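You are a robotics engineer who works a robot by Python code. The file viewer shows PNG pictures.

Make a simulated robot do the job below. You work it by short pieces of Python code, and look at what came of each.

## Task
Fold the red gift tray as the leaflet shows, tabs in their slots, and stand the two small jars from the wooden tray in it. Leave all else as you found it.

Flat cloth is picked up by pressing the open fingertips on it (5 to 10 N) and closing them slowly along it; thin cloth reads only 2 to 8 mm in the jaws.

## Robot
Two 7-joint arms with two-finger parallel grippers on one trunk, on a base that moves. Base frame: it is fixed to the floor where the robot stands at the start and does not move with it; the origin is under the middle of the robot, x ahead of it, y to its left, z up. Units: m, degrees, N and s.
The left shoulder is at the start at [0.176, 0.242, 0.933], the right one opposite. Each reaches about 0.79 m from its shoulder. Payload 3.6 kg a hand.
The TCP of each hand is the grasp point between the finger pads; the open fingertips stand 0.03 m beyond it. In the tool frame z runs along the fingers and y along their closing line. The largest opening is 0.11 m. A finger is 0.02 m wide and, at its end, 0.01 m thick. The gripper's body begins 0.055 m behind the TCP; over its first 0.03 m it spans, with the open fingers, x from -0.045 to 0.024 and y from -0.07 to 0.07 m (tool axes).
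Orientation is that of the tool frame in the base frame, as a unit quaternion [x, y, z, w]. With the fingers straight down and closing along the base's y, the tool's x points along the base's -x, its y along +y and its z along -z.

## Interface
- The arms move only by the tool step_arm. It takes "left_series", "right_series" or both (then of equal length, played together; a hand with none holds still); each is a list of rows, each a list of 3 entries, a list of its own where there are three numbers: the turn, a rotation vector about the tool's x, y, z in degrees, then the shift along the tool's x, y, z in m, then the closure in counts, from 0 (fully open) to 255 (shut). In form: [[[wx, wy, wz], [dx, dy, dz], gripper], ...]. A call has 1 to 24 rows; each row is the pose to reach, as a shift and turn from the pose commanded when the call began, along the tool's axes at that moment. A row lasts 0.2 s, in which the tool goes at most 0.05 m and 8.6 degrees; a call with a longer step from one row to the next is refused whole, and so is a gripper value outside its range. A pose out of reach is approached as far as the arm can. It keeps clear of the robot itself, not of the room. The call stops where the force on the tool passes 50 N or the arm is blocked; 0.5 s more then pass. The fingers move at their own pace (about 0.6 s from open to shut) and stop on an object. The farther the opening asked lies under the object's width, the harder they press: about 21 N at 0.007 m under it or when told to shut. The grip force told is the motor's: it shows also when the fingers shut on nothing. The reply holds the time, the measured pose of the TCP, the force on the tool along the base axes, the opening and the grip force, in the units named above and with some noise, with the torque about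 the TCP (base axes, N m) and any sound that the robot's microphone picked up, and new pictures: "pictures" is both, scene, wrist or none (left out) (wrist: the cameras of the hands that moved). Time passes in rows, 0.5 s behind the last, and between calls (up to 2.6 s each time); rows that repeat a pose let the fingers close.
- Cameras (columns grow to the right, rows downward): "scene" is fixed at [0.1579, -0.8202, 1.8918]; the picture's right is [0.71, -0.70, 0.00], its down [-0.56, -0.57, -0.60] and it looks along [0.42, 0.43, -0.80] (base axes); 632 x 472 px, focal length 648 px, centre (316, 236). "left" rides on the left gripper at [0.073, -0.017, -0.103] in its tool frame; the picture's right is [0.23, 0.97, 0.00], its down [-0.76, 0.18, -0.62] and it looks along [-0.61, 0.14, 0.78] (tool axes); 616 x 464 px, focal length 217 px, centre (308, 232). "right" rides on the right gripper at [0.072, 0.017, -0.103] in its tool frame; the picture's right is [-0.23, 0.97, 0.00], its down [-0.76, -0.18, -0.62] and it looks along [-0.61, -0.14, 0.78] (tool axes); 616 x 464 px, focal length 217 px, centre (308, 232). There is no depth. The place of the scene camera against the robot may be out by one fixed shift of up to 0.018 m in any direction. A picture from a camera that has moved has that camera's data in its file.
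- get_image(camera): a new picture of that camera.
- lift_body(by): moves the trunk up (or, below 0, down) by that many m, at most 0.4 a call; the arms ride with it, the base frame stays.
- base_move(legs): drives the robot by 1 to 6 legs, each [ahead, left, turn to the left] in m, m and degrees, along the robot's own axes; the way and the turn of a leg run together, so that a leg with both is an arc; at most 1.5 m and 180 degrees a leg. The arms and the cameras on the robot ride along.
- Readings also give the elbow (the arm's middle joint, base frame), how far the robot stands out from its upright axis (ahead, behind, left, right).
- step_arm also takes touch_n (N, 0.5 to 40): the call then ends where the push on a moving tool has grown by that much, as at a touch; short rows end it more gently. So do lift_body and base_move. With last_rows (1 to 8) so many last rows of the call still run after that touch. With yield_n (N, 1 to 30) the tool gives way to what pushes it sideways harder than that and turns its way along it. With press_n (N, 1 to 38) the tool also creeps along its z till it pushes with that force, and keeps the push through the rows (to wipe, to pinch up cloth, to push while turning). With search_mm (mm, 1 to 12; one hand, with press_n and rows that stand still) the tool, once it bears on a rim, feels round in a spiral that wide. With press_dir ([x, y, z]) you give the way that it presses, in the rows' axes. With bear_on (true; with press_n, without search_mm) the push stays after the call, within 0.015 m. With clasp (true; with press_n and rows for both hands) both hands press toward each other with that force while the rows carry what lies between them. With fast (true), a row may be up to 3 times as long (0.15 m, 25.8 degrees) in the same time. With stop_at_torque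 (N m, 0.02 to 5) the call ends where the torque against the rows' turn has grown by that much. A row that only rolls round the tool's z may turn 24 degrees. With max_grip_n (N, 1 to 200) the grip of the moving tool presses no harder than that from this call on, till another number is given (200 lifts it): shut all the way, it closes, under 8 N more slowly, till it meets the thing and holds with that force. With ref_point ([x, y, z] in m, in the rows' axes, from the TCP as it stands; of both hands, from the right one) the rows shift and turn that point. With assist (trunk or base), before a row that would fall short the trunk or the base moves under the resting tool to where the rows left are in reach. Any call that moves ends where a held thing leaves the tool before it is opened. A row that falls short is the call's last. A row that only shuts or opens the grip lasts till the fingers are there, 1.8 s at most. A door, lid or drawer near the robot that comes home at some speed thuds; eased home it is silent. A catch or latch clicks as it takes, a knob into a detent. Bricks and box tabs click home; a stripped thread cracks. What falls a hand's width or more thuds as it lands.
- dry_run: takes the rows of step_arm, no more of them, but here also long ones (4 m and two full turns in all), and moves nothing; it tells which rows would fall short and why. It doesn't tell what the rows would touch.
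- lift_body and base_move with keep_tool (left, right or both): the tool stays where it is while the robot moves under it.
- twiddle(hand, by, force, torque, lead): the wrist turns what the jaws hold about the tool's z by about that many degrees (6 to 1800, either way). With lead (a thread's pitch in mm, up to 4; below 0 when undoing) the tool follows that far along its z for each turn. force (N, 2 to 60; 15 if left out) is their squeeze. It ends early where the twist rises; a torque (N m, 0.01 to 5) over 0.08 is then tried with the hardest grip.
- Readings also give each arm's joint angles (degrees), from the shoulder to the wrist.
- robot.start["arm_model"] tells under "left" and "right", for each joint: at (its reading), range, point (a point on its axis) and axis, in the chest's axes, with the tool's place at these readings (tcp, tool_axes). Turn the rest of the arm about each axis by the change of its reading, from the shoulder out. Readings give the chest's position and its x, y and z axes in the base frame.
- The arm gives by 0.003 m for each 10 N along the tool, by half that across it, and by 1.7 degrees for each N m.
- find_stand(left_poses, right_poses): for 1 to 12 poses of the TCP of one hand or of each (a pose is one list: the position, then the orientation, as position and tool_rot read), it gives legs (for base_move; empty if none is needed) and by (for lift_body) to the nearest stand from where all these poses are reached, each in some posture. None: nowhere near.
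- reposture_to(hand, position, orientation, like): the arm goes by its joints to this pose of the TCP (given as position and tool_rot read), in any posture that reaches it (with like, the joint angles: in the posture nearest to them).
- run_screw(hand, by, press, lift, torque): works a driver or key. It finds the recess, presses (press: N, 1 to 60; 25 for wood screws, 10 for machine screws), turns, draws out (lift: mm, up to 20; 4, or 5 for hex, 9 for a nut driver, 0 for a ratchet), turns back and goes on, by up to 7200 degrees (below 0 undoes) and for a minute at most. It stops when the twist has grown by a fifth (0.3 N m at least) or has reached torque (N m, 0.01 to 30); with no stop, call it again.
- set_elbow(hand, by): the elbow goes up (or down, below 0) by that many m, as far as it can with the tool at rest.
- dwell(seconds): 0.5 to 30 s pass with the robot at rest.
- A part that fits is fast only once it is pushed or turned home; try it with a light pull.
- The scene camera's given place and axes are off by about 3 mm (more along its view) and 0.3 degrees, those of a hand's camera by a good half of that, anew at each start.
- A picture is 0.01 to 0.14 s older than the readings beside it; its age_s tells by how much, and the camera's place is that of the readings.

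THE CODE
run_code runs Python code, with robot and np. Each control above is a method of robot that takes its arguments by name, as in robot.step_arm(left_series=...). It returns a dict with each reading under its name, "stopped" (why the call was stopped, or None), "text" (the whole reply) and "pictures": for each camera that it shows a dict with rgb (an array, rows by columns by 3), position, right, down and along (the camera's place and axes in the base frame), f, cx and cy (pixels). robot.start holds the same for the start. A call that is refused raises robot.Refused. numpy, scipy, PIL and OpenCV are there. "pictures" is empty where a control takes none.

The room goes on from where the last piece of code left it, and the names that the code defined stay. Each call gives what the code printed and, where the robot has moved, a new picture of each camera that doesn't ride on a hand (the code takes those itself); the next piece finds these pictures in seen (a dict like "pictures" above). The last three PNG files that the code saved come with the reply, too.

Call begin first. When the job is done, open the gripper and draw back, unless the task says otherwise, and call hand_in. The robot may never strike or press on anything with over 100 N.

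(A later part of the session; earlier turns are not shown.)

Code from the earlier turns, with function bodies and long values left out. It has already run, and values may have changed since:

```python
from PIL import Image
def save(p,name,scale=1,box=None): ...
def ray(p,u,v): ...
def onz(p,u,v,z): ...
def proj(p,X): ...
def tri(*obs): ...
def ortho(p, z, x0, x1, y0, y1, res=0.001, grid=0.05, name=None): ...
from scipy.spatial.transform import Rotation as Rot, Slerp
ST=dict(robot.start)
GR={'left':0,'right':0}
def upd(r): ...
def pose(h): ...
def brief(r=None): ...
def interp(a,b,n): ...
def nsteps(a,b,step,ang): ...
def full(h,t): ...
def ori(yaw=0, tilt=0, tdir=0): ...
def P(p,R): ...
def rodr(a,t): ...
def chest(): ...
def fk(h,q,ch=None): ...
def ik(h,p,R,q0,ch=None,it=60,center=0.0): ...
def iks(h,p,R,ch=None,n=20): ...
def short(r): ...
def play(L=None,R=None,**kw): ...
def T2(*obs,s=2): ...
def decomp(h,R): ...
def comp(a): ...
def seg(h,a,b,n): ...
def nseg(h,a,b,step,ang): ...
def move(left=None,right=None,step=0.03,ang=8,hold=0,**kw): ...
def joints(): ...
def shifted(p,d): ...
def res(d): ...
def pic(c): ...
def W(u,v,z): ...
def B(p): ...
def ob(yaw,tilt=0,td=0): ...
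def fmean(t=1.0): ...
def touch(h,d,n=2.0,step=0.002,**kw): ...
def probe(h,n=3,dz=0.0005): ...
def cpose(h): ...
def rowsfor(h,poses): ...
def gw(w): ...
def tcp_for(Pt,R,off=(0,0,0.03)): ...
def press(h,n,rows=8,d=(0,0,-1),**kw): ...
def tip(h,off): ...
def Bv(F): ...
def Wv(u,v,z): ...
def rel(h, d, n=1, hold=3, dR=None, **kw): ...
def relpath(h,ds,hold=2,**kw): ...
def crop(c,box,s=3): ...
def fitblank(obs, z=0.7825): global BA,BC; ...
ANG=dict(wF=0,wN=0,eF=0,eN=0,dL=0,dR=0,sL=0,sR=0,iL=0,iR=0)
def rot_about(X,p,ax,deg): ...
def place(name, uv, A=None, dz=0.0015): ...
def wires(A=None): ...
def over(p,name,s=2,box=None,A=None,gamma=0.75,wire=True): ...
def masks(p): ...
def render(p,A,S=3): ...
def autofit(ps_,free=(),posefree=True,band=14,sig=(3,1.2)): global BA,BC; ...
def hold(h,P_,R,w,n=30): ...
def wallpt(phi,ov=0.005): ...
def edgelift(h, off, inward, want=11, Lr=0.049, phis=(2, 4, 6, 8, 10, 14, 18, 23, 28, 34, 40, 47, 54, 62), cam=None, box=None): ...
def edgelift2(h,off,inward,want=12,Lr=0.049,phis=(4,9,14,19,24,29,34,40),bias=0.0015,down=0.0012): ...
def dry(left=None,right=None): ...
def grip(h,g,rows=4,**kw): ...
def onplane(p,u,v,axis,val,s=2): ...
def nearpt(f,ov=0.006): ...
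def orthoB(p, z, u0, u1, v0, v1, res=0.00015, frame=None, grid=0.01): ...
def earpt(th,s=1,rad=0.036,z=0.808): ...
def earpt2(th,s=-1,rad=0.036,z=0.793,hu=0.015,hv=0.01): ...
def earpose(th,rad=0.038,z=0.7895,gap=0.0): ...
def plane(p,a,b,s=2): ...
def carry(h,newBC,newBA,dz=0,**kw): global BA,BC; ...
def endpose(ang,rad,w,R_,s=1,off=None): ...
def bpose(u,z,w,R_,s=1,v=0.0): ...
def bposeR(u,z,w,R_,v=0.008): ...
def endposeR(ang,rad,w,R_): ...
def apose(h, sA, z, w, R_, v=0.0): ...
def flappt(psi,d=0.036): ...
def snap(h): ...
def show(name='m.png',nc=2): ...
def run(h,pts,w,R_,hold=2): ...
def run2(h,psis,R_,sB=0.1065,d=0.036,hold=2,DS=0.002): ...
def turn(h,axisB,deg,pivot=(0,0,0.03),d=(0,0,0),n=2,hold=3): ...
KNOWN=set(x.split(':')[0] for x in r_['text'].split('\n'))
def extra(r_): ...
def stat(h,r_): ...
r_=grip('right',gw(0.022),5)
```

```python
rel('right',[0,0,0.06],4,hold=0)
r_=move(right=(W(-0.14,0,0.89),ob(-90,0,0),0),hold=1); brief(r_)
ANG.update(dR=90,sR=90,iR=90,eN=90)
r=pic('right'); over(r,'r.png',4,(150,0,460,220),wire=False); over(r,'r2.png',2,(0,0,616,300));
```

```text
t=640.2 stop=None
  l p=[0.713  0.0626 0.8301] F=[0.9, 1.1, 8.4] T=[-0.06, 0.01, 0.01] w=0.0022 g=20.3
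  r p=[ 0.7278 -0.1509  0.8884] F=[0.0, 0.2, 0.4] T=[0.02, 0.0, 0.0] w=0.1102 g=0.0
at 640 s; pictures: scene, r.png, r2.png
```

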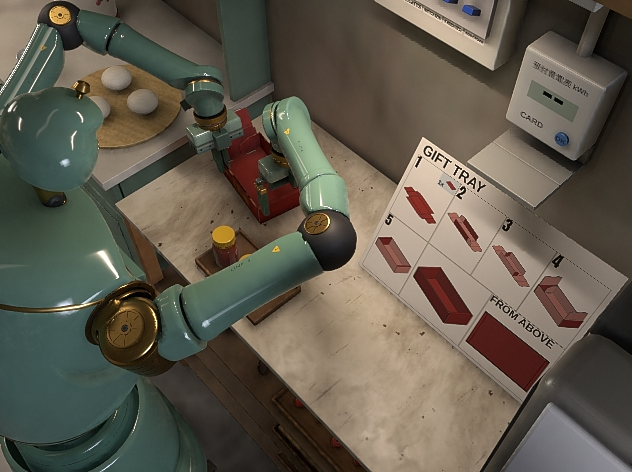

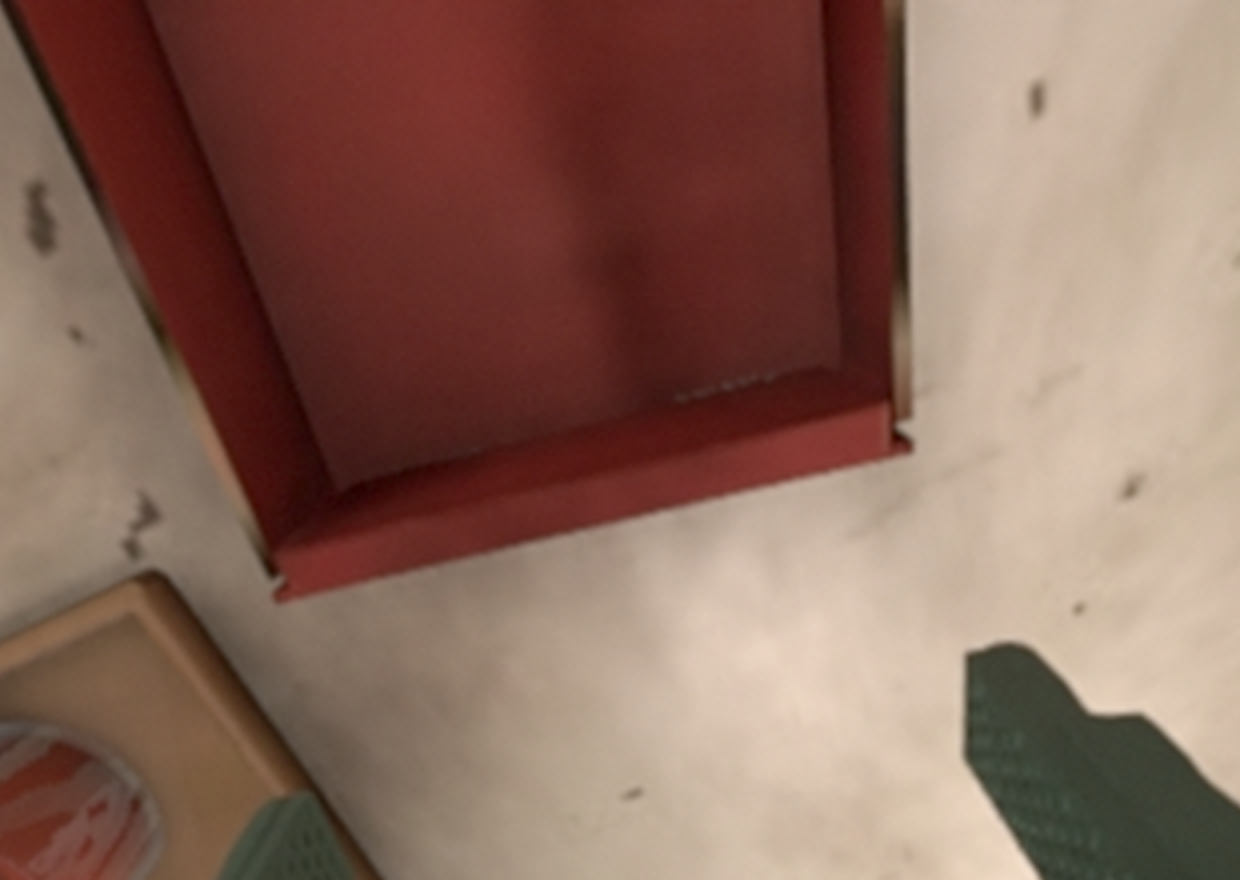

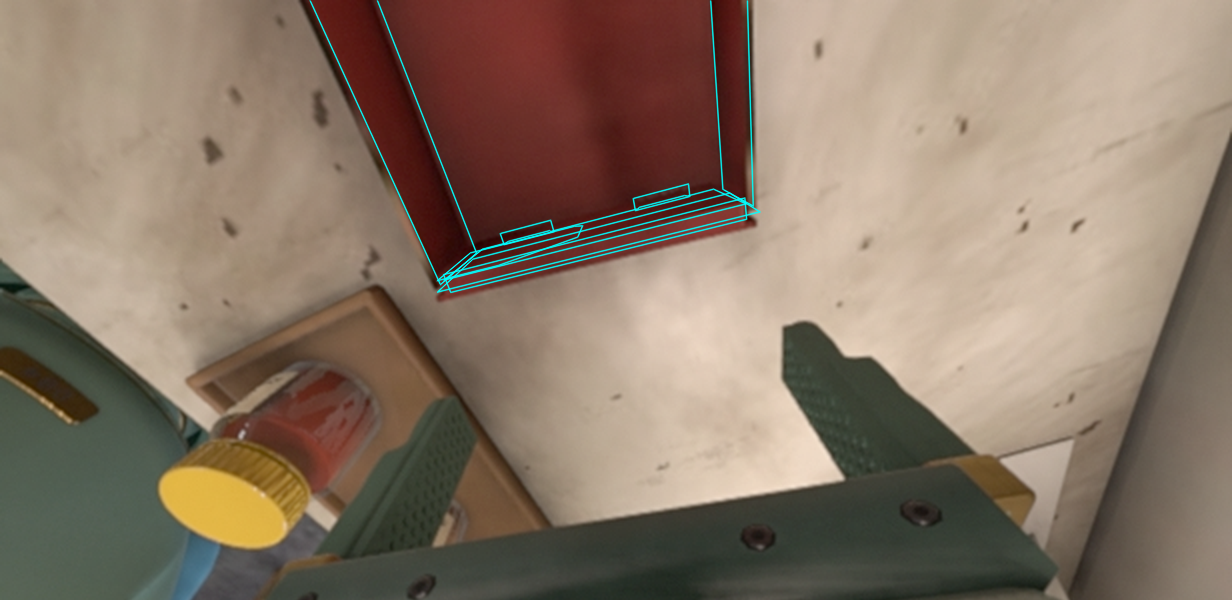

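```python
BC=np.array([0.7555,-0.0135]); BA=-12.0
move(right=(W(-0.22,0.0,0.96),ob(-180,0,0),gw(0.03)))
rel('left',[0,0,0.03],4,hold=0)
r_=carry('left',[0.745,-0.055],10,step=0.01,ang=4,hold=1); brief(r_); joints()
r_=touch('left',[0,0,-0.035],5,0.002); brief(r_)
grip('left',gw(0.03))
p,R_=pose('left'); rel('left',-R_.apply([0,0,0.10]),4,hold=0)
move(left=(W(0.16,-0.01,0.945),ob(180,10,-90),gw(0.052)))
RP=ob(-270,10,90)
move(right=(W(-0.09,0.04,0.94),RP,gw(0.03))); joints()
l=pic('left'); s=pic('scene'); ANG.update(dL=64,sL=0,iL=0)
over(l,'l.png',2,(0,0,616,300)); over(s,'s.png',5,(170,110,390,290));
```

```text
t=646.4 stop=None
  l p=[ 0.6783 -0.0017  0.8578] F=[-0.4, 0.8, -0.4] T=[0.01, 0.02, 0.01] w=0.0022 g=21.1
  r p=[ 0.7084 -0.2308  0.9605] F=[-0.2, -0.1, 0.6] T=[-0.01, -0.01, 0.01] w=0.0306 g=0.1
  qL [140.7, 19.4, -120.6, 105.6, -82.3, 67.7, 153.2] el [0.5674, 0.2728, 1.1514] 
  qR [135.4, 38.6, -98.7, 98.8, -107.9, 115.6, 33.0] el [0.5379, -0.4649, 1.1191]
t=650.1 stop=stopped in row 16 (left hand): the force on the tool changed by as much as was asked; the commanded pose now lies on the row's line, as far along as the tool got
  l p=[ 0.6774 -0.0026  0.8292] F=[1.1, -0.9, 1.9] T=[0.11, 0.0, -0.04] w=0.0022 g=21.0
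  r p=[ 0.7083 -0.2306  0.9606] F=[-0.1, -0.5, -0.3] T=[-0.01, 0.03, 0.01] w=0.0306 g=0.1
  qL [147.7, 36.5, -117.3, 101.6, -82.5, 87.0, 39.4] el [0.5217, 0.3574, 1.1583] 
  qR [123.6, 18.7, -90.3, 66.7, -109.1, 113.3, 92.6] el [0.5987, -0.3613, 1.0804]
at 658 s; pictures: scene, l.png, s.png
```

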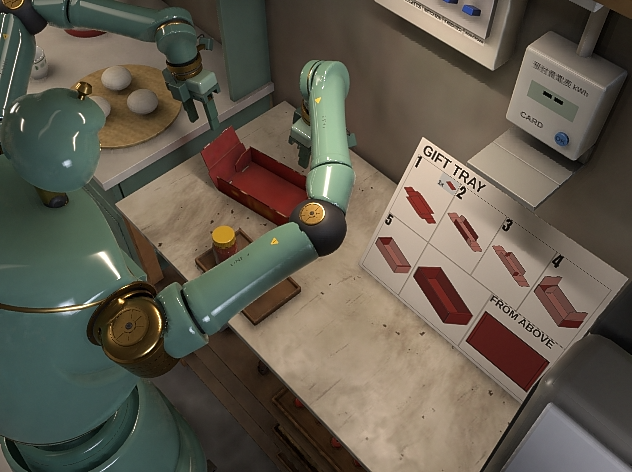

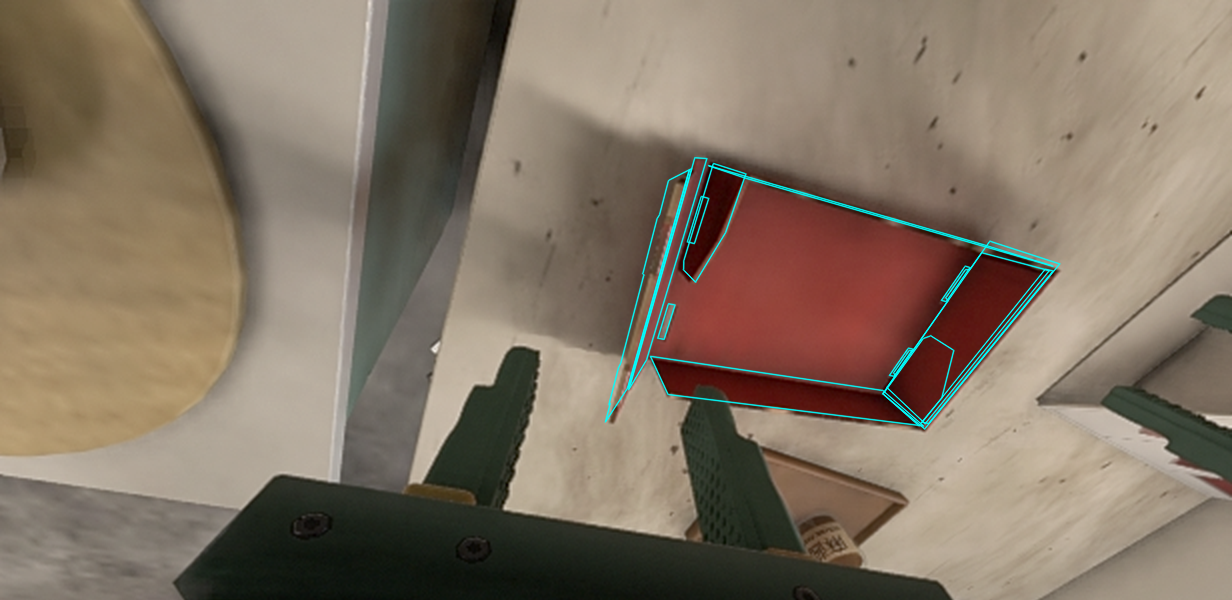

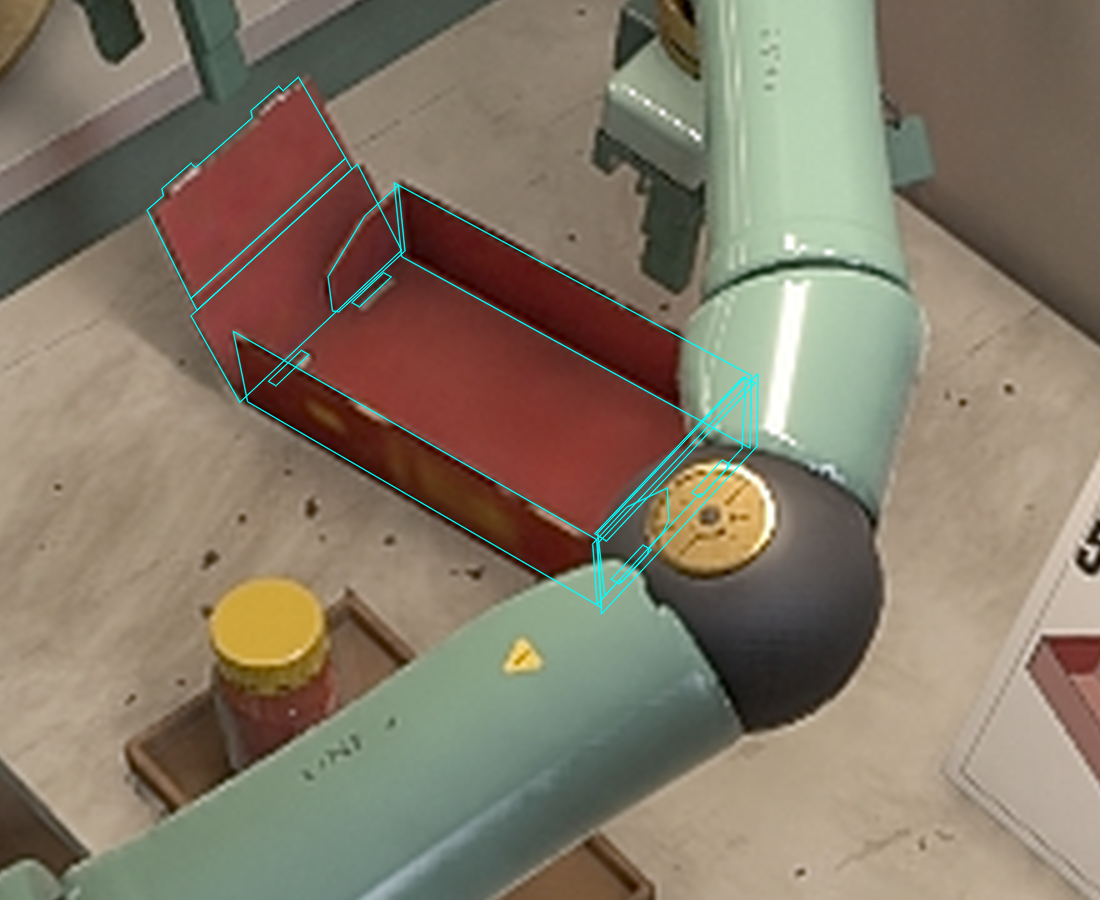

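```python
autofit([l],('dL',),band=8,sig=(2,1.2)); print(onplane(l,666,322,2,0.7815))
BC=np.array([0.7445,-0.0555]); BA=10.0
RP=ob(-270,10,90)
move(right=(tcp_for(W(-0.062,0.057,0.85),RP),RP),hold=1)
r_=move(right=(tcp_for(W(-0.054,0.057,0.802),RP),RP),step=0.01,touch_n=4); print(r_['stopped'])
r_=grip('right',255); brief(r_)
for i in range(6):
    r_=rel('right',[0,0,-0.0015],1,hold=3)
    if r_['right_force'][2]>7: break
print(tip('right',(0,0,0.03)),Bv(r_['right_force']))
RV=ob(180); w=0.052
r_=move(left=apose('left',0.173,0.90,w,RV),step=0.01,hold=1); joints()
l=pic('left'); autofit([l],('dL',),band=8,sig=(2,1.2)); over(l,'l.png',3,(200,30,600,290));
```

```text
BC [ 0.7434 -0.055 ] BA 8.04 {'dL': 69.0} rms 0.146
[ 0.0945 -0.0319  0.7815]
None
t=663.3 stop=None
  l p=[0.7085 0.1026 0.945 ] F=[-0.7, -0.8, 0.4] T=[-0.01, -0.02, 0.01] w=0.0522 g=0.0
  r p=[ 0.812  -0.1059  0.831 ] F=[0.0, 0.1, 0.6] T=[0.02, 0.03, 0.0] w=0.0020 g=21.2
[-0.057   0.0562  0.7999] [ 0.  -1.4  8.7]
  qL [149.7, 35.0, -123.4, 100.7, -87.7, 92.9, 35.2] el [0.5157, 0.3547, 1.1653] 
  qR [111.6, 14.8, -90.6, 65.2, -112.4, 101.2, 98.7] el [0.6108, -0.3431, 1.0157]
BC [ 0.7478 -0.0553] BA 10.19 {'dL': 65.4} rms 0.220
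at 668 s; pictures: scene, l.png
```

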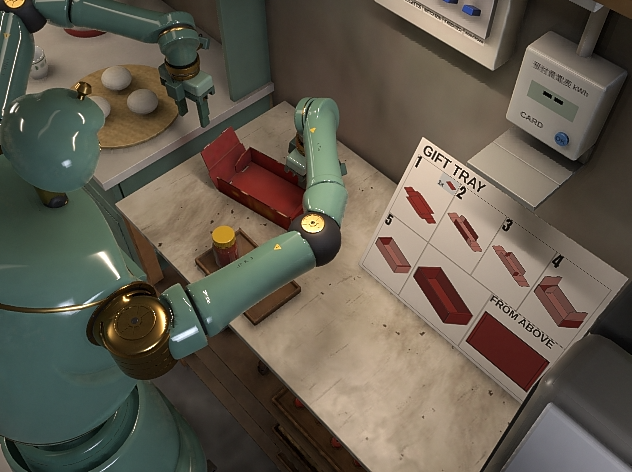

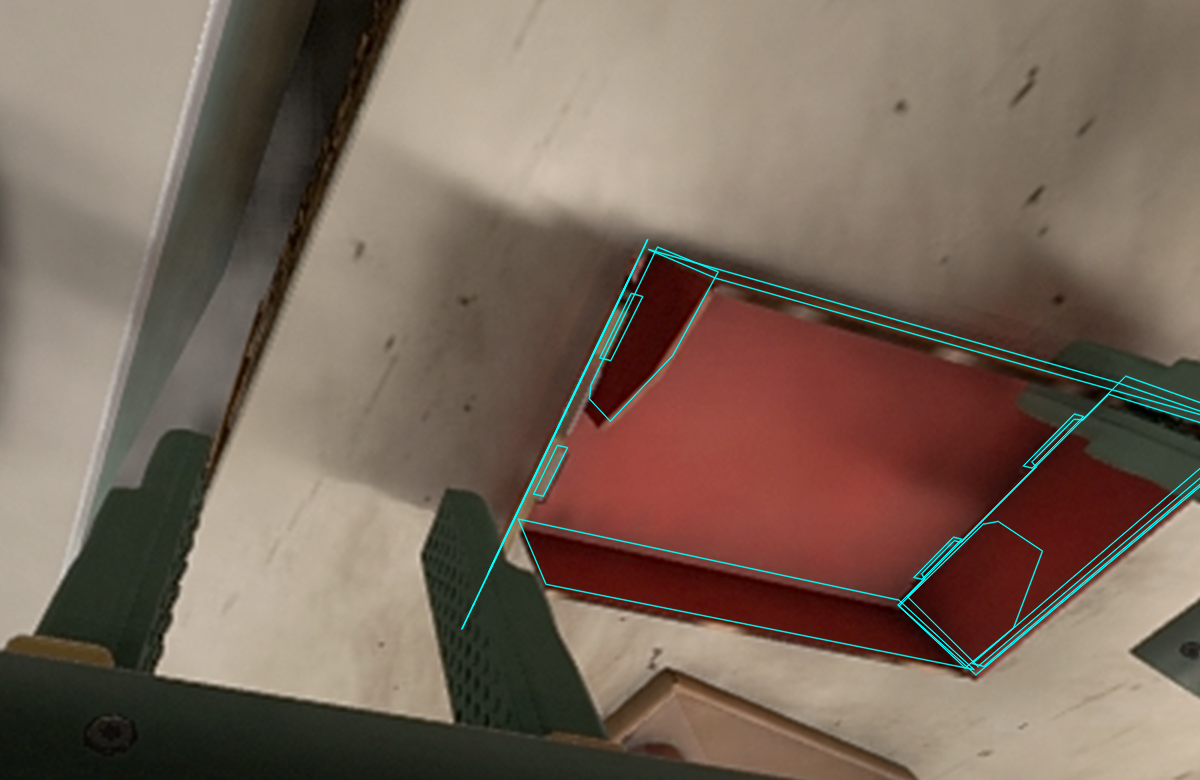

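```python
BC=np.array([0.7448,-0.0557]); BA=10.0; RV=ob(180); w=0.052; DL=-0.0015
r_=move(left=apose('left',0.173,0.856,w,RV),step=0.008,touch_n=3); print(r_['stopped'])
ims=[]
fp=lambda p:(flappt(p)[0]+DL,flappt(p)[1])
ok=True
for pts_ in ([(0.167,0.856),(0.159,0.857),(0.151,0.859),(0.143,0.862),(0.135,0.865),(0.127,0.867),(0.119,0.869),(0.112,0.870)],
             [fp(p) for p in (10,17,24,31,38,45)],[fp(p) for p in (52,59,66,73)],[fp(p) for p in (80,86,92)]):
    if run('left',pts_,w,RV)>8: ok=False; break
if ok: ok=run('left',[(0.064,0.832),(0.063,0.828),(0.063,0.824),(0.0635,0.820)],0.046,RV)<8
if ok: ok=run('left',[(0.0645,0.817),(0.0655,0.814)],0.042,RV)<8
show(nc=3)
```

```text
None
[0.112 0.87 ] [ 0.114  -0.0014  0.8693] [ 0.3 -0.7 -0.4] [ 0.3 -1.2  7.1] w 0.0521 g 0.0 None False []
[0.0839 0.8626] [ 0.0819 -0.0005  0.8639] [ 1.3 -1.3  1.8] [-2.  -0.6  7.2] w 0.0519 g 0.0 None False []
[0.073  0.8473] [ 0.0711 -0.0003  0.8476] [-0.4 -0.7  3.6] [ 0.5 -0.6  6.7] w 0.0525 g 0.1 None False []
[0.0647 0.8349] [0.0669 0.0015 0.8352] [ 1.3 -0.5  1.8] [-0.1 -0.2  7.7] w 0.0519 g 0.0 None False []
[0.0635 0.82  ] [ 0.0635 -0.0007  0.8199] [-0.2  2.2  1.7] [-0.2 -0.4  7.1] w 0.0460 g 0.2 None False []
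[0.0655 0.814 ] [0.065  0.0012 0.8149] [0.3 0.1 1.6] [-0.1 -0.1  6.6] w 0.0421 g 0.0 None False []
at 679 s; pictures: scene, m.png
```

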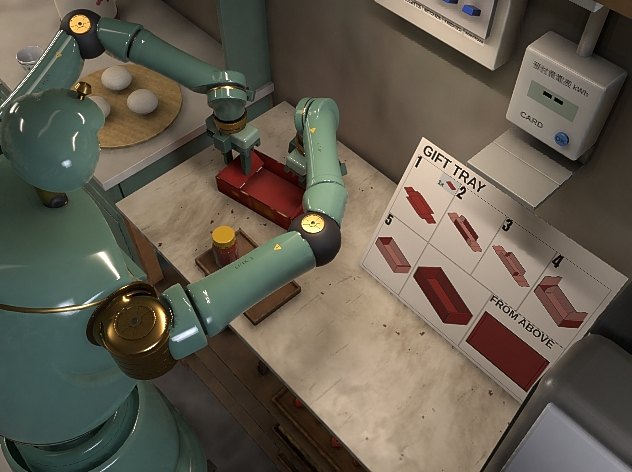

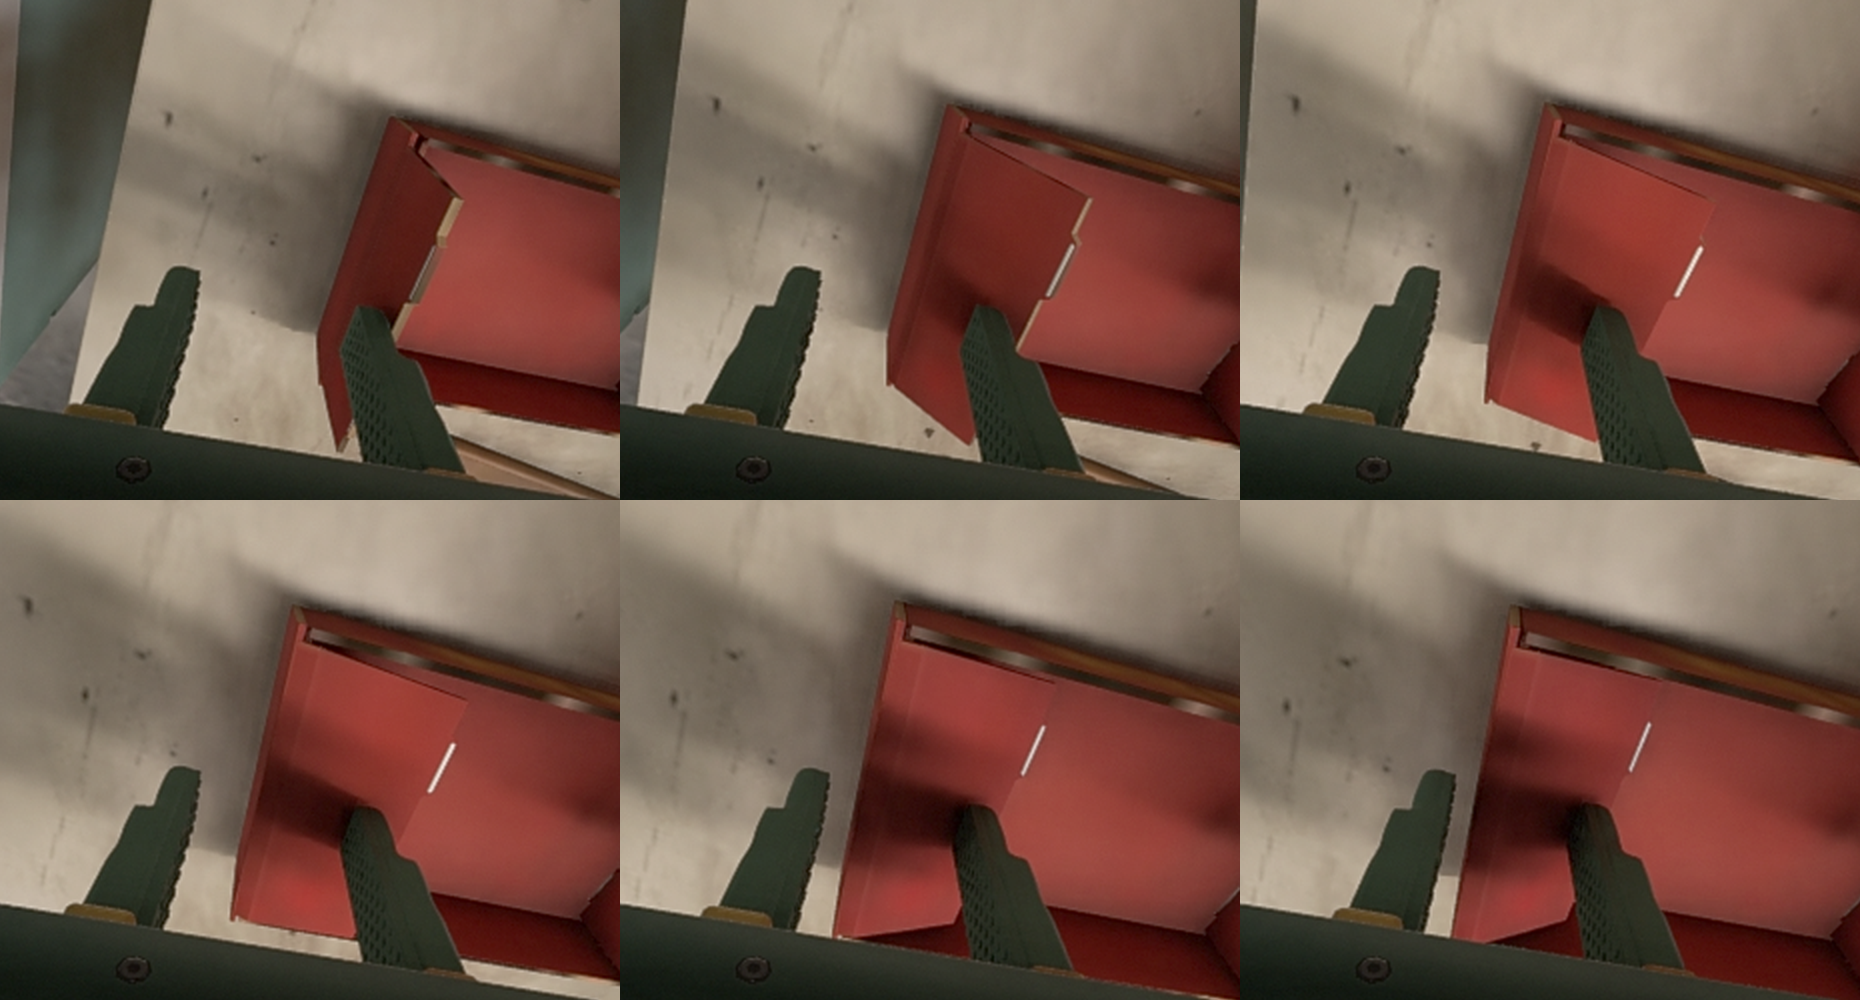

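```python
LOG=[]
_upd=upd
def upd(r):
    ex=[x for x in r['text'].split('\n') if x.split(':')[0] not in KNOWN and 'joints allow' not in x and not x.startswith('stopped')]
    if ex: print('   >>',ex)
    return _upd(r)
ims=[]
for p in (132,142,151,159):
    f=run2('left',[p],RV,hold=3,DS=DL+0.0005)
    if f>10: break
r_=rel('left',Wv(0.003,0,0.001),1,hold=0)
r_=grip('left',255,5); stat('left',r_)
for i in range(3):
    if ST['left_grip_width']<0.0125: break
    r_=turn('left',(0,1,0),-3,d=(0.001,0,0.0004)); stat('left',r_)
ntilt=i if ST['left_grip_width']<0.0125 and False else None
print(decomp('left',pose('left')[1]))
show(nc=3)
```

```text
132 [ 0.0684 -0.      0.8106] [-1.   0.6  3.9] [-0.4 -0.9  7.2] w 0.0364 g 0.3 None False []
142 [ 0.0736 -0.0001  0.8059] [-1.6  1.   2.7] [-0.4 -0.3  7. ] w 0.0328 g 0.9 None False []
151 [ 0.0768 -0.0006  0.8008] [-1.3  0.6  2.4] [0.7 0.3 7.5] w 0.0281 g 0.3 None False []
159 [0.0798 0.0004 0.8003] [-4.6 -0.3  3.3] [1.9 1.5 7.4] w 0.0244 g 2.2 None False []
[ 0.0941 -0.0003  0.7995] [-3.6  0.3  2.3] [ 7.4 -1.   7.2] w 0.0178 g 20.8 [-0.58, -0.19, -0.04] None ["left joints allow a turn about the tool's z of: [220.0, -120.0]"]
[0.0963 0.0007 0.8014] [-3.9  0.6  1.3] [ 5.9 -0.5  7.6] w 0.0122 g 20.7 [-0.16, -0.02, -0.16] None ["left joints allow a turn about the tool's z of: [220.0, -120.0]"]
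[189.7558   0.6252  -3.2822]
at 686 s; pictures: scene, m.png
```

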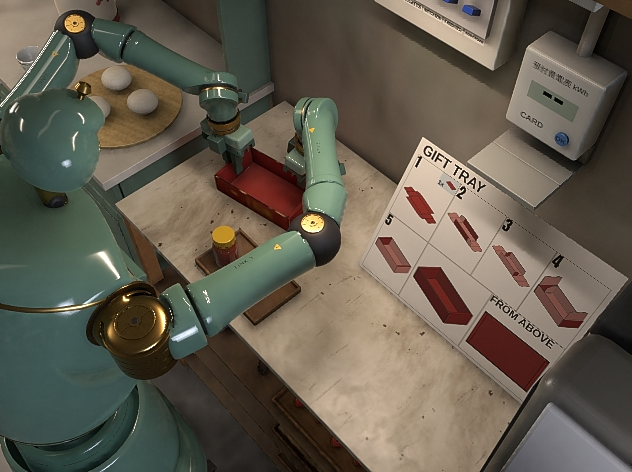

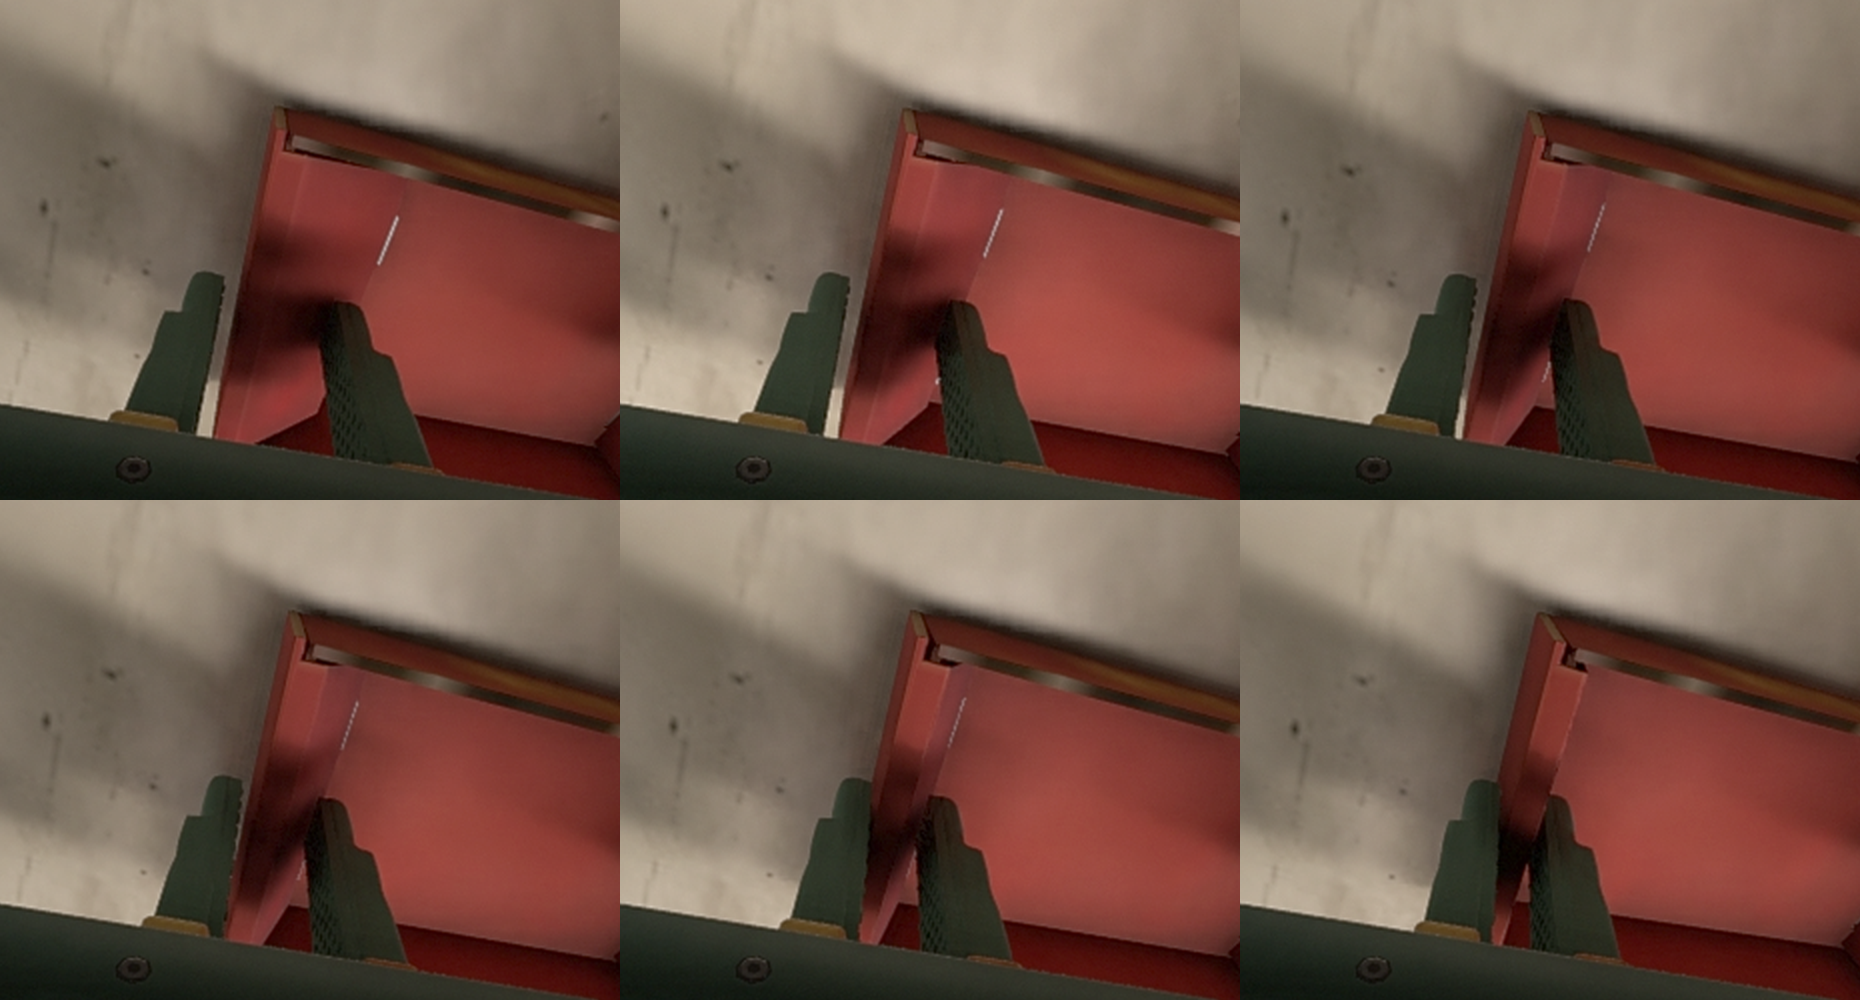

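```python
ims=[]
r_=turn('left',(0,1,0),-3,d=(-0.001,0,0.0004)); stat('left',r_)
r_=turn('left',(0,1,0),3); stat('left',r_)
r_=turn('left',(0,1,0),3); stat('left',r_)
show(nc=3)
```

```text
[0.097  0.0006 0.8012] [-1.9 -1.5  2.6] [5.5 0.4 6.8] w 0.0107 g 21.5 [0.56, 0.05, -0.06] None ["left joints allow a turn about the tool's z of: [220.0, -120.0]"]
[0.0962 0.0012 0.8002] [-2.3 -1.5  0.9] [4.4 0.7 7.1] w 0.0096 g 21.1 [0.19, 0.05, -0.02] None ["left joints allow a turn about the tool's z of: [220.0, -120.0]"]
[0.0966 0.0003 0.8006] [ 1.2 -0.7  1.1] [ 2.1 -1.   7.5] w 0.0084 g 21.2 [0.0, -0.03, 0.01] None ["left joints allow a turn about the tool's z of: [220.0, -120.0]"]
at 689 s; pictures: scene, m.png
```

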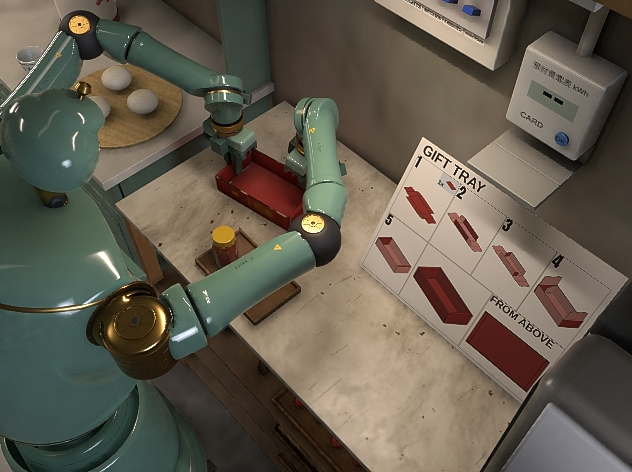

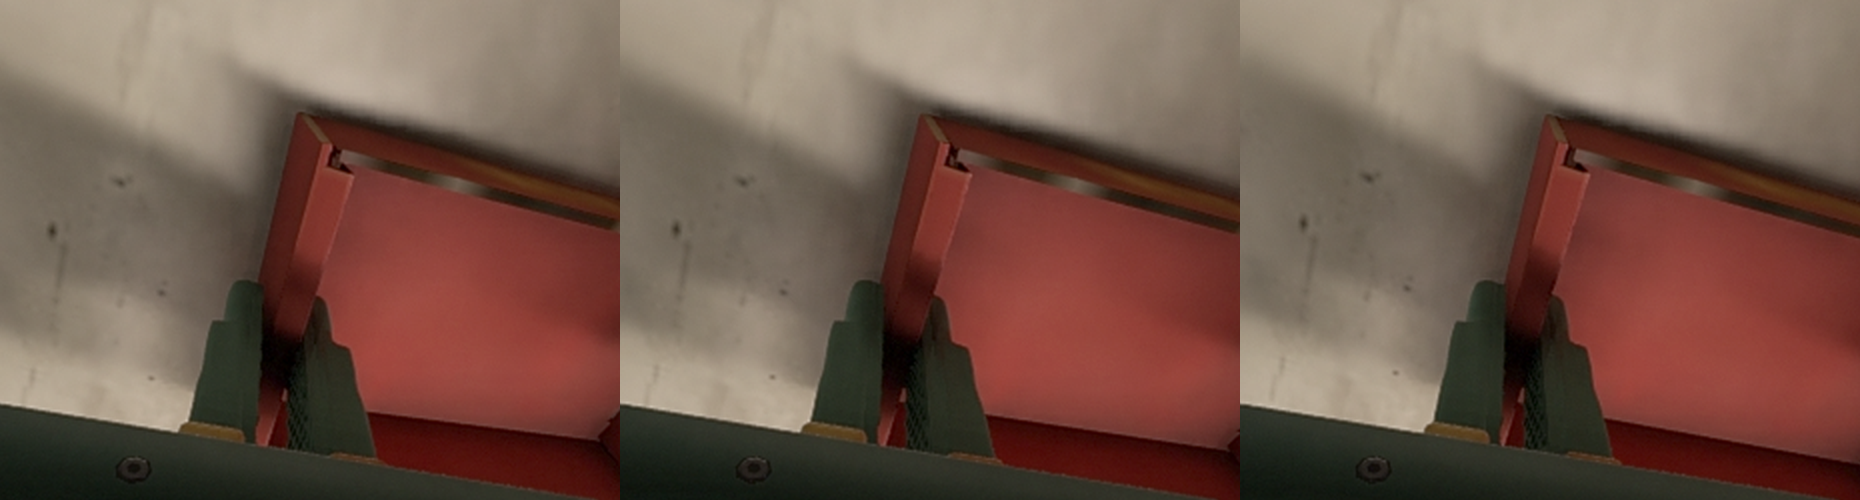

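```python
ims=[]
r_=turn('left',(0,1,0),2.5,d=(0,0,-0.001)); stat('left',r_)
r_=turn('left',(0,1,0),-2.5); stat('left',r_)
r_=grip('left',gw(0.014),5); stat('left',r_)
r_=grip('left',gw(0.024),5); stat('left',r_)
rel('left',[0,0,0.06],4,hold=0)
rel('right',[0,0,0.002],1,hold=0); grip('right',gw(0.03))
p,R_=pose('right'); rel('right',-R_.apply([0,0,0.06]),4,hold=0)
move(right=([0.66,-0.33,0.97],ob(-200,0,0),0))
ANG.update(dL=90,sL=90,iL=90,eF=90)
# camera on the inner side, looking at the left end
r_=move(left=(W(0.10,0.0,0.885),ob(90,12,90),0),hold=1); brief(r_); joints()
l=pic('left'); over(l,'l.png',4,(150,20,470,260),wire=False); show()
```

```text
[0.0952 0.0003 0.8004] [ 1.6 -1.8  2.7] [0.5 1.  6.7] w 0.0090 g 21.3 [-0.42, 0.08, -0.08] None ["left joints allow a turn about the tool's z of: [220.0, -120.0]"]
[ 0.0968 -0.0006  0.8017] [-0.1 -0.   2.9] [-0.6 -0.2  7.8] w 0.0088 g 21.1 [-0.02, 0.07, 0.02] None ["left joints allow a turn about the tool's z of: [220.0, -120.0]"]
[0.0963 0.0006 0.7997] [-0.   0.2  0.3] [ 0.5 -0.8  6.8] w 0.0140 g 0.0 [0.04, 0.03, -0.01] None ["left joints allow a turn about the tool's z of: [220.0, -120.0]"]
[0.0964 0.0007 0.7994] [-0.1 -0.7  0.6] [ 0.1 -0.3  7.4] w 0.0234 g 0.0 [-0.04, -0.01, 0.02] None ["left joints allow a turn about the tool's z of: [220.0, -120.0]"]
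t=704.9 stop=None
  l p=[0.7274 0.0433 0.8849] F=[0.5, 0.3, 0.3] T=[-0.04, -0.01, 0.01] w=0.1097 g=0.1
  r p=[ 0.6603 -0.3309  0.9685] F=[0.9, -0.4, 0.4] T=[0.0, -0.01, 0.02] w=0.1099 g=0.1
  qL [140.6, 11.7, -122.6, 86.7, -89.8, 97.0, -48.6] el [0.5722, 0.232, 1.155] 
  qR [142.0, 57.8, -102.2, 110.5, -110.7, 121.6, 20.5] el [0.4658, -0.543, 1.1062]
at 705 s; pictures: scene, l.png, m.png
```

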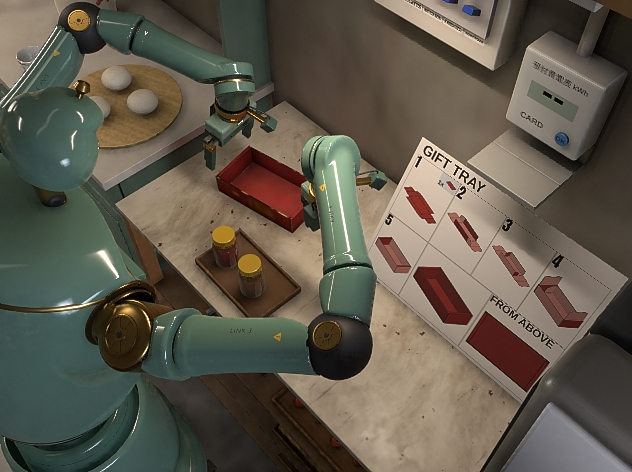

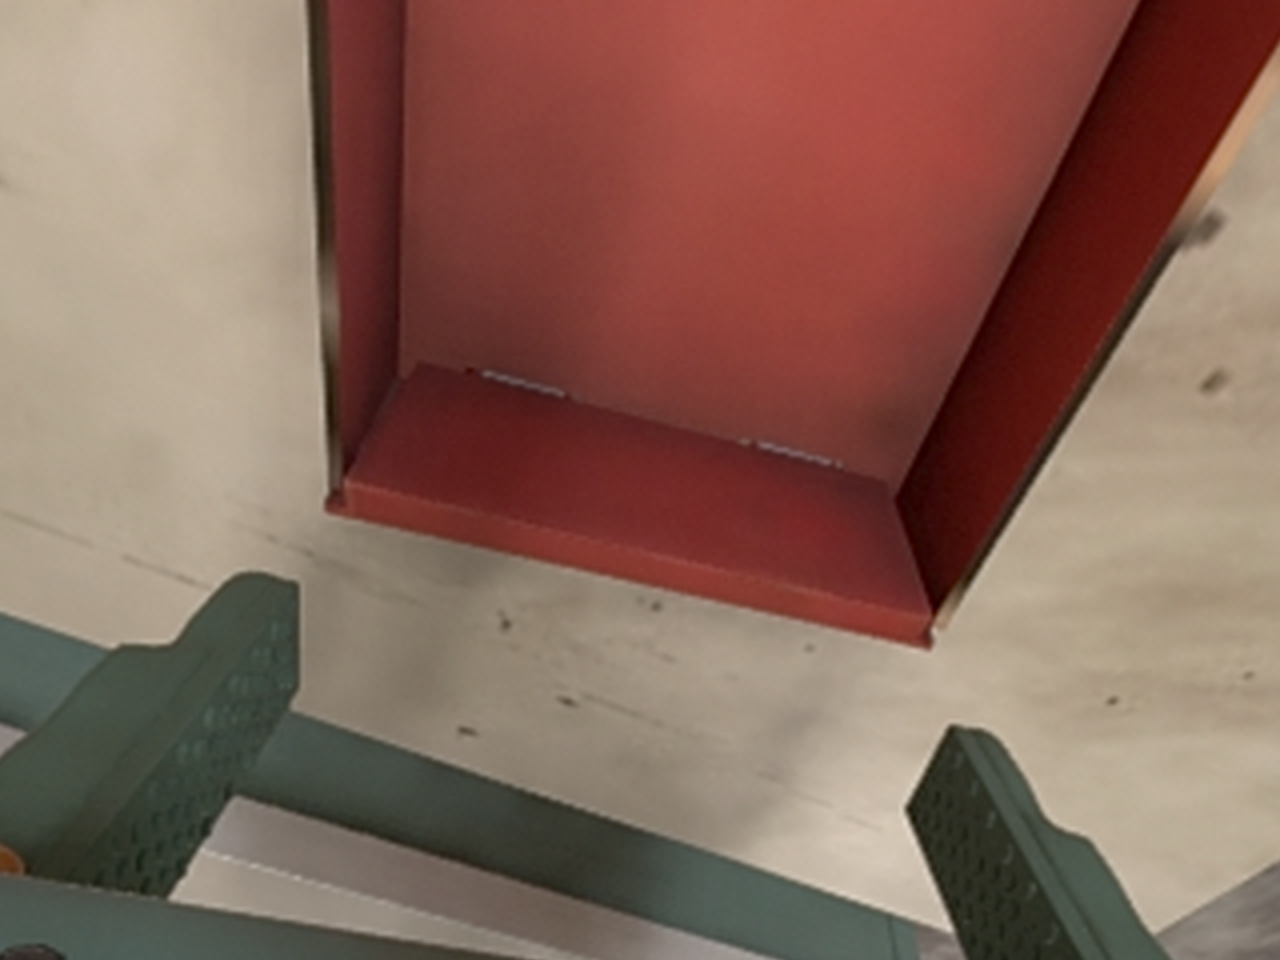

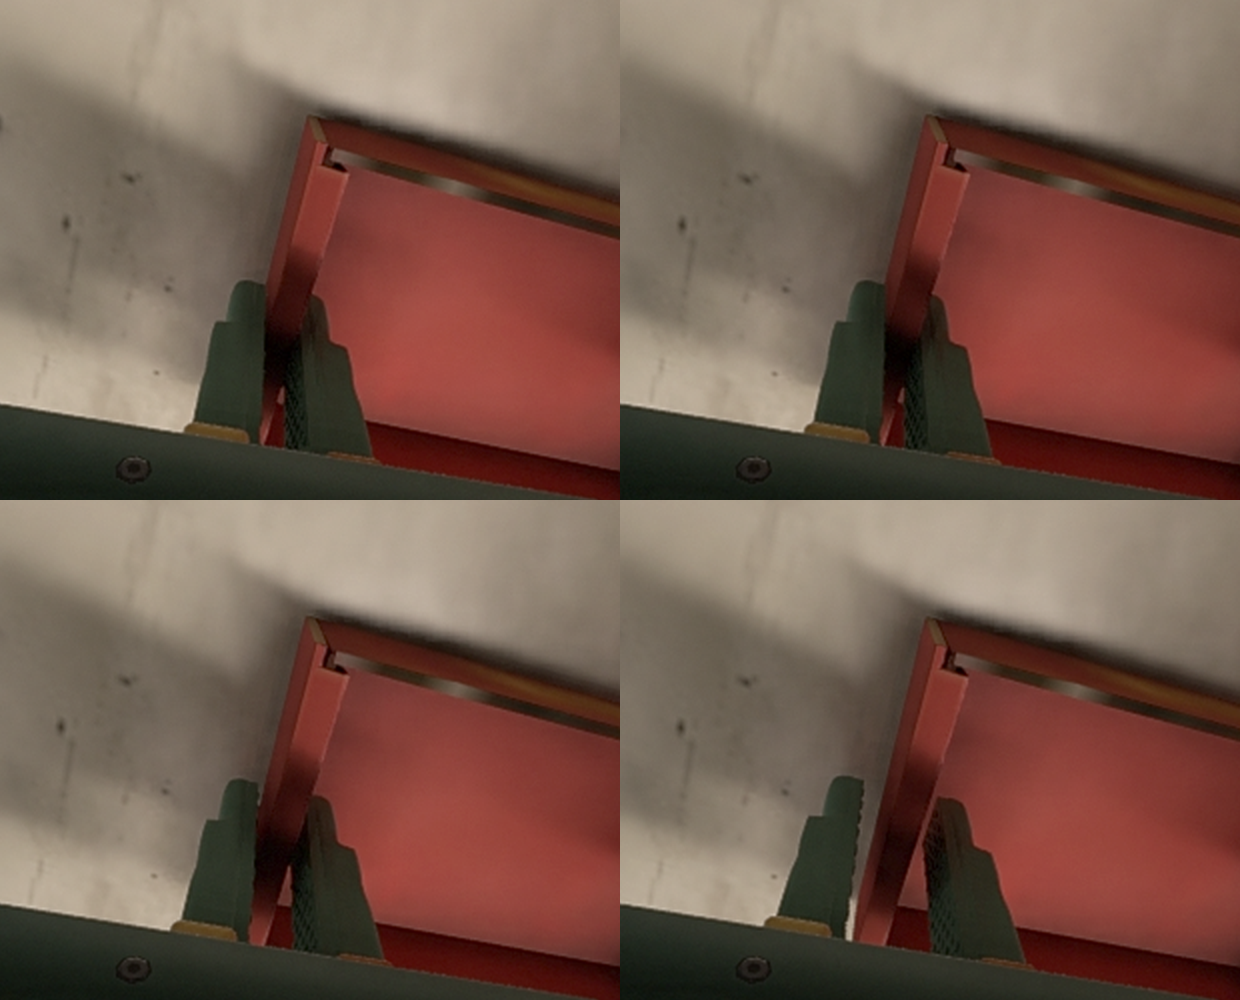

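```python
RT=ob(90,14,90)
grip('left',255)
def look(): 
    l=pic('left'); c=proj(l,W(0.094,0,0.783)); c=np.round(c).astype(int)
    return over(l,None,8,(c[0]-70,c[1]-25,c[0]+70,c[1]+35),wire=False)
move(left=(tcp_for(W(0.093,0.0,0.845),RT),RT),hold=1)
a=look()
r_=touch('left',[0,0,-0.02],2.5,0.001); print(tip('left',(0,0,0.03)))
b=look()
for i in range(6):
    r_=rel('left',[0,0,-0.0012],1,hold=3); print(tip('left',(0,0,0.03)),Bv(r_['left_force']))
    if r_['left_force'][2]>14: break
c=look()
move(left=(tcp_for(W(0.093,0.0,0.845),RT),RT),hold=1,step=0.004)
d=look()
Image.fromarray(np.vstack([a,c,d])).save('l.png')
```

```text
>> ['heard: click, click']
[ 0.0948 -0.0008  0.8327]
[ 0.0947 -0.0004  0.8326] [ 0.7 -0.8  1. ]
[ 0.0945 -0.0007  0.8323] [-0.   0.7  6.3]
[ 0.0928 -0.0014  0.8314] [-0.6  0.4 10. ]
[ 0.0927 -0.0013  0.8313] [-0.3  1.3 10.2]
[ 0.0926 -0.0014  0.8313] [-1.1  0.3 10.2]
[ 0.0924 -0.0014  0.831 ] [-0.3 -0.2 14.4]
at 718 s; pictures: scene, l.png
```

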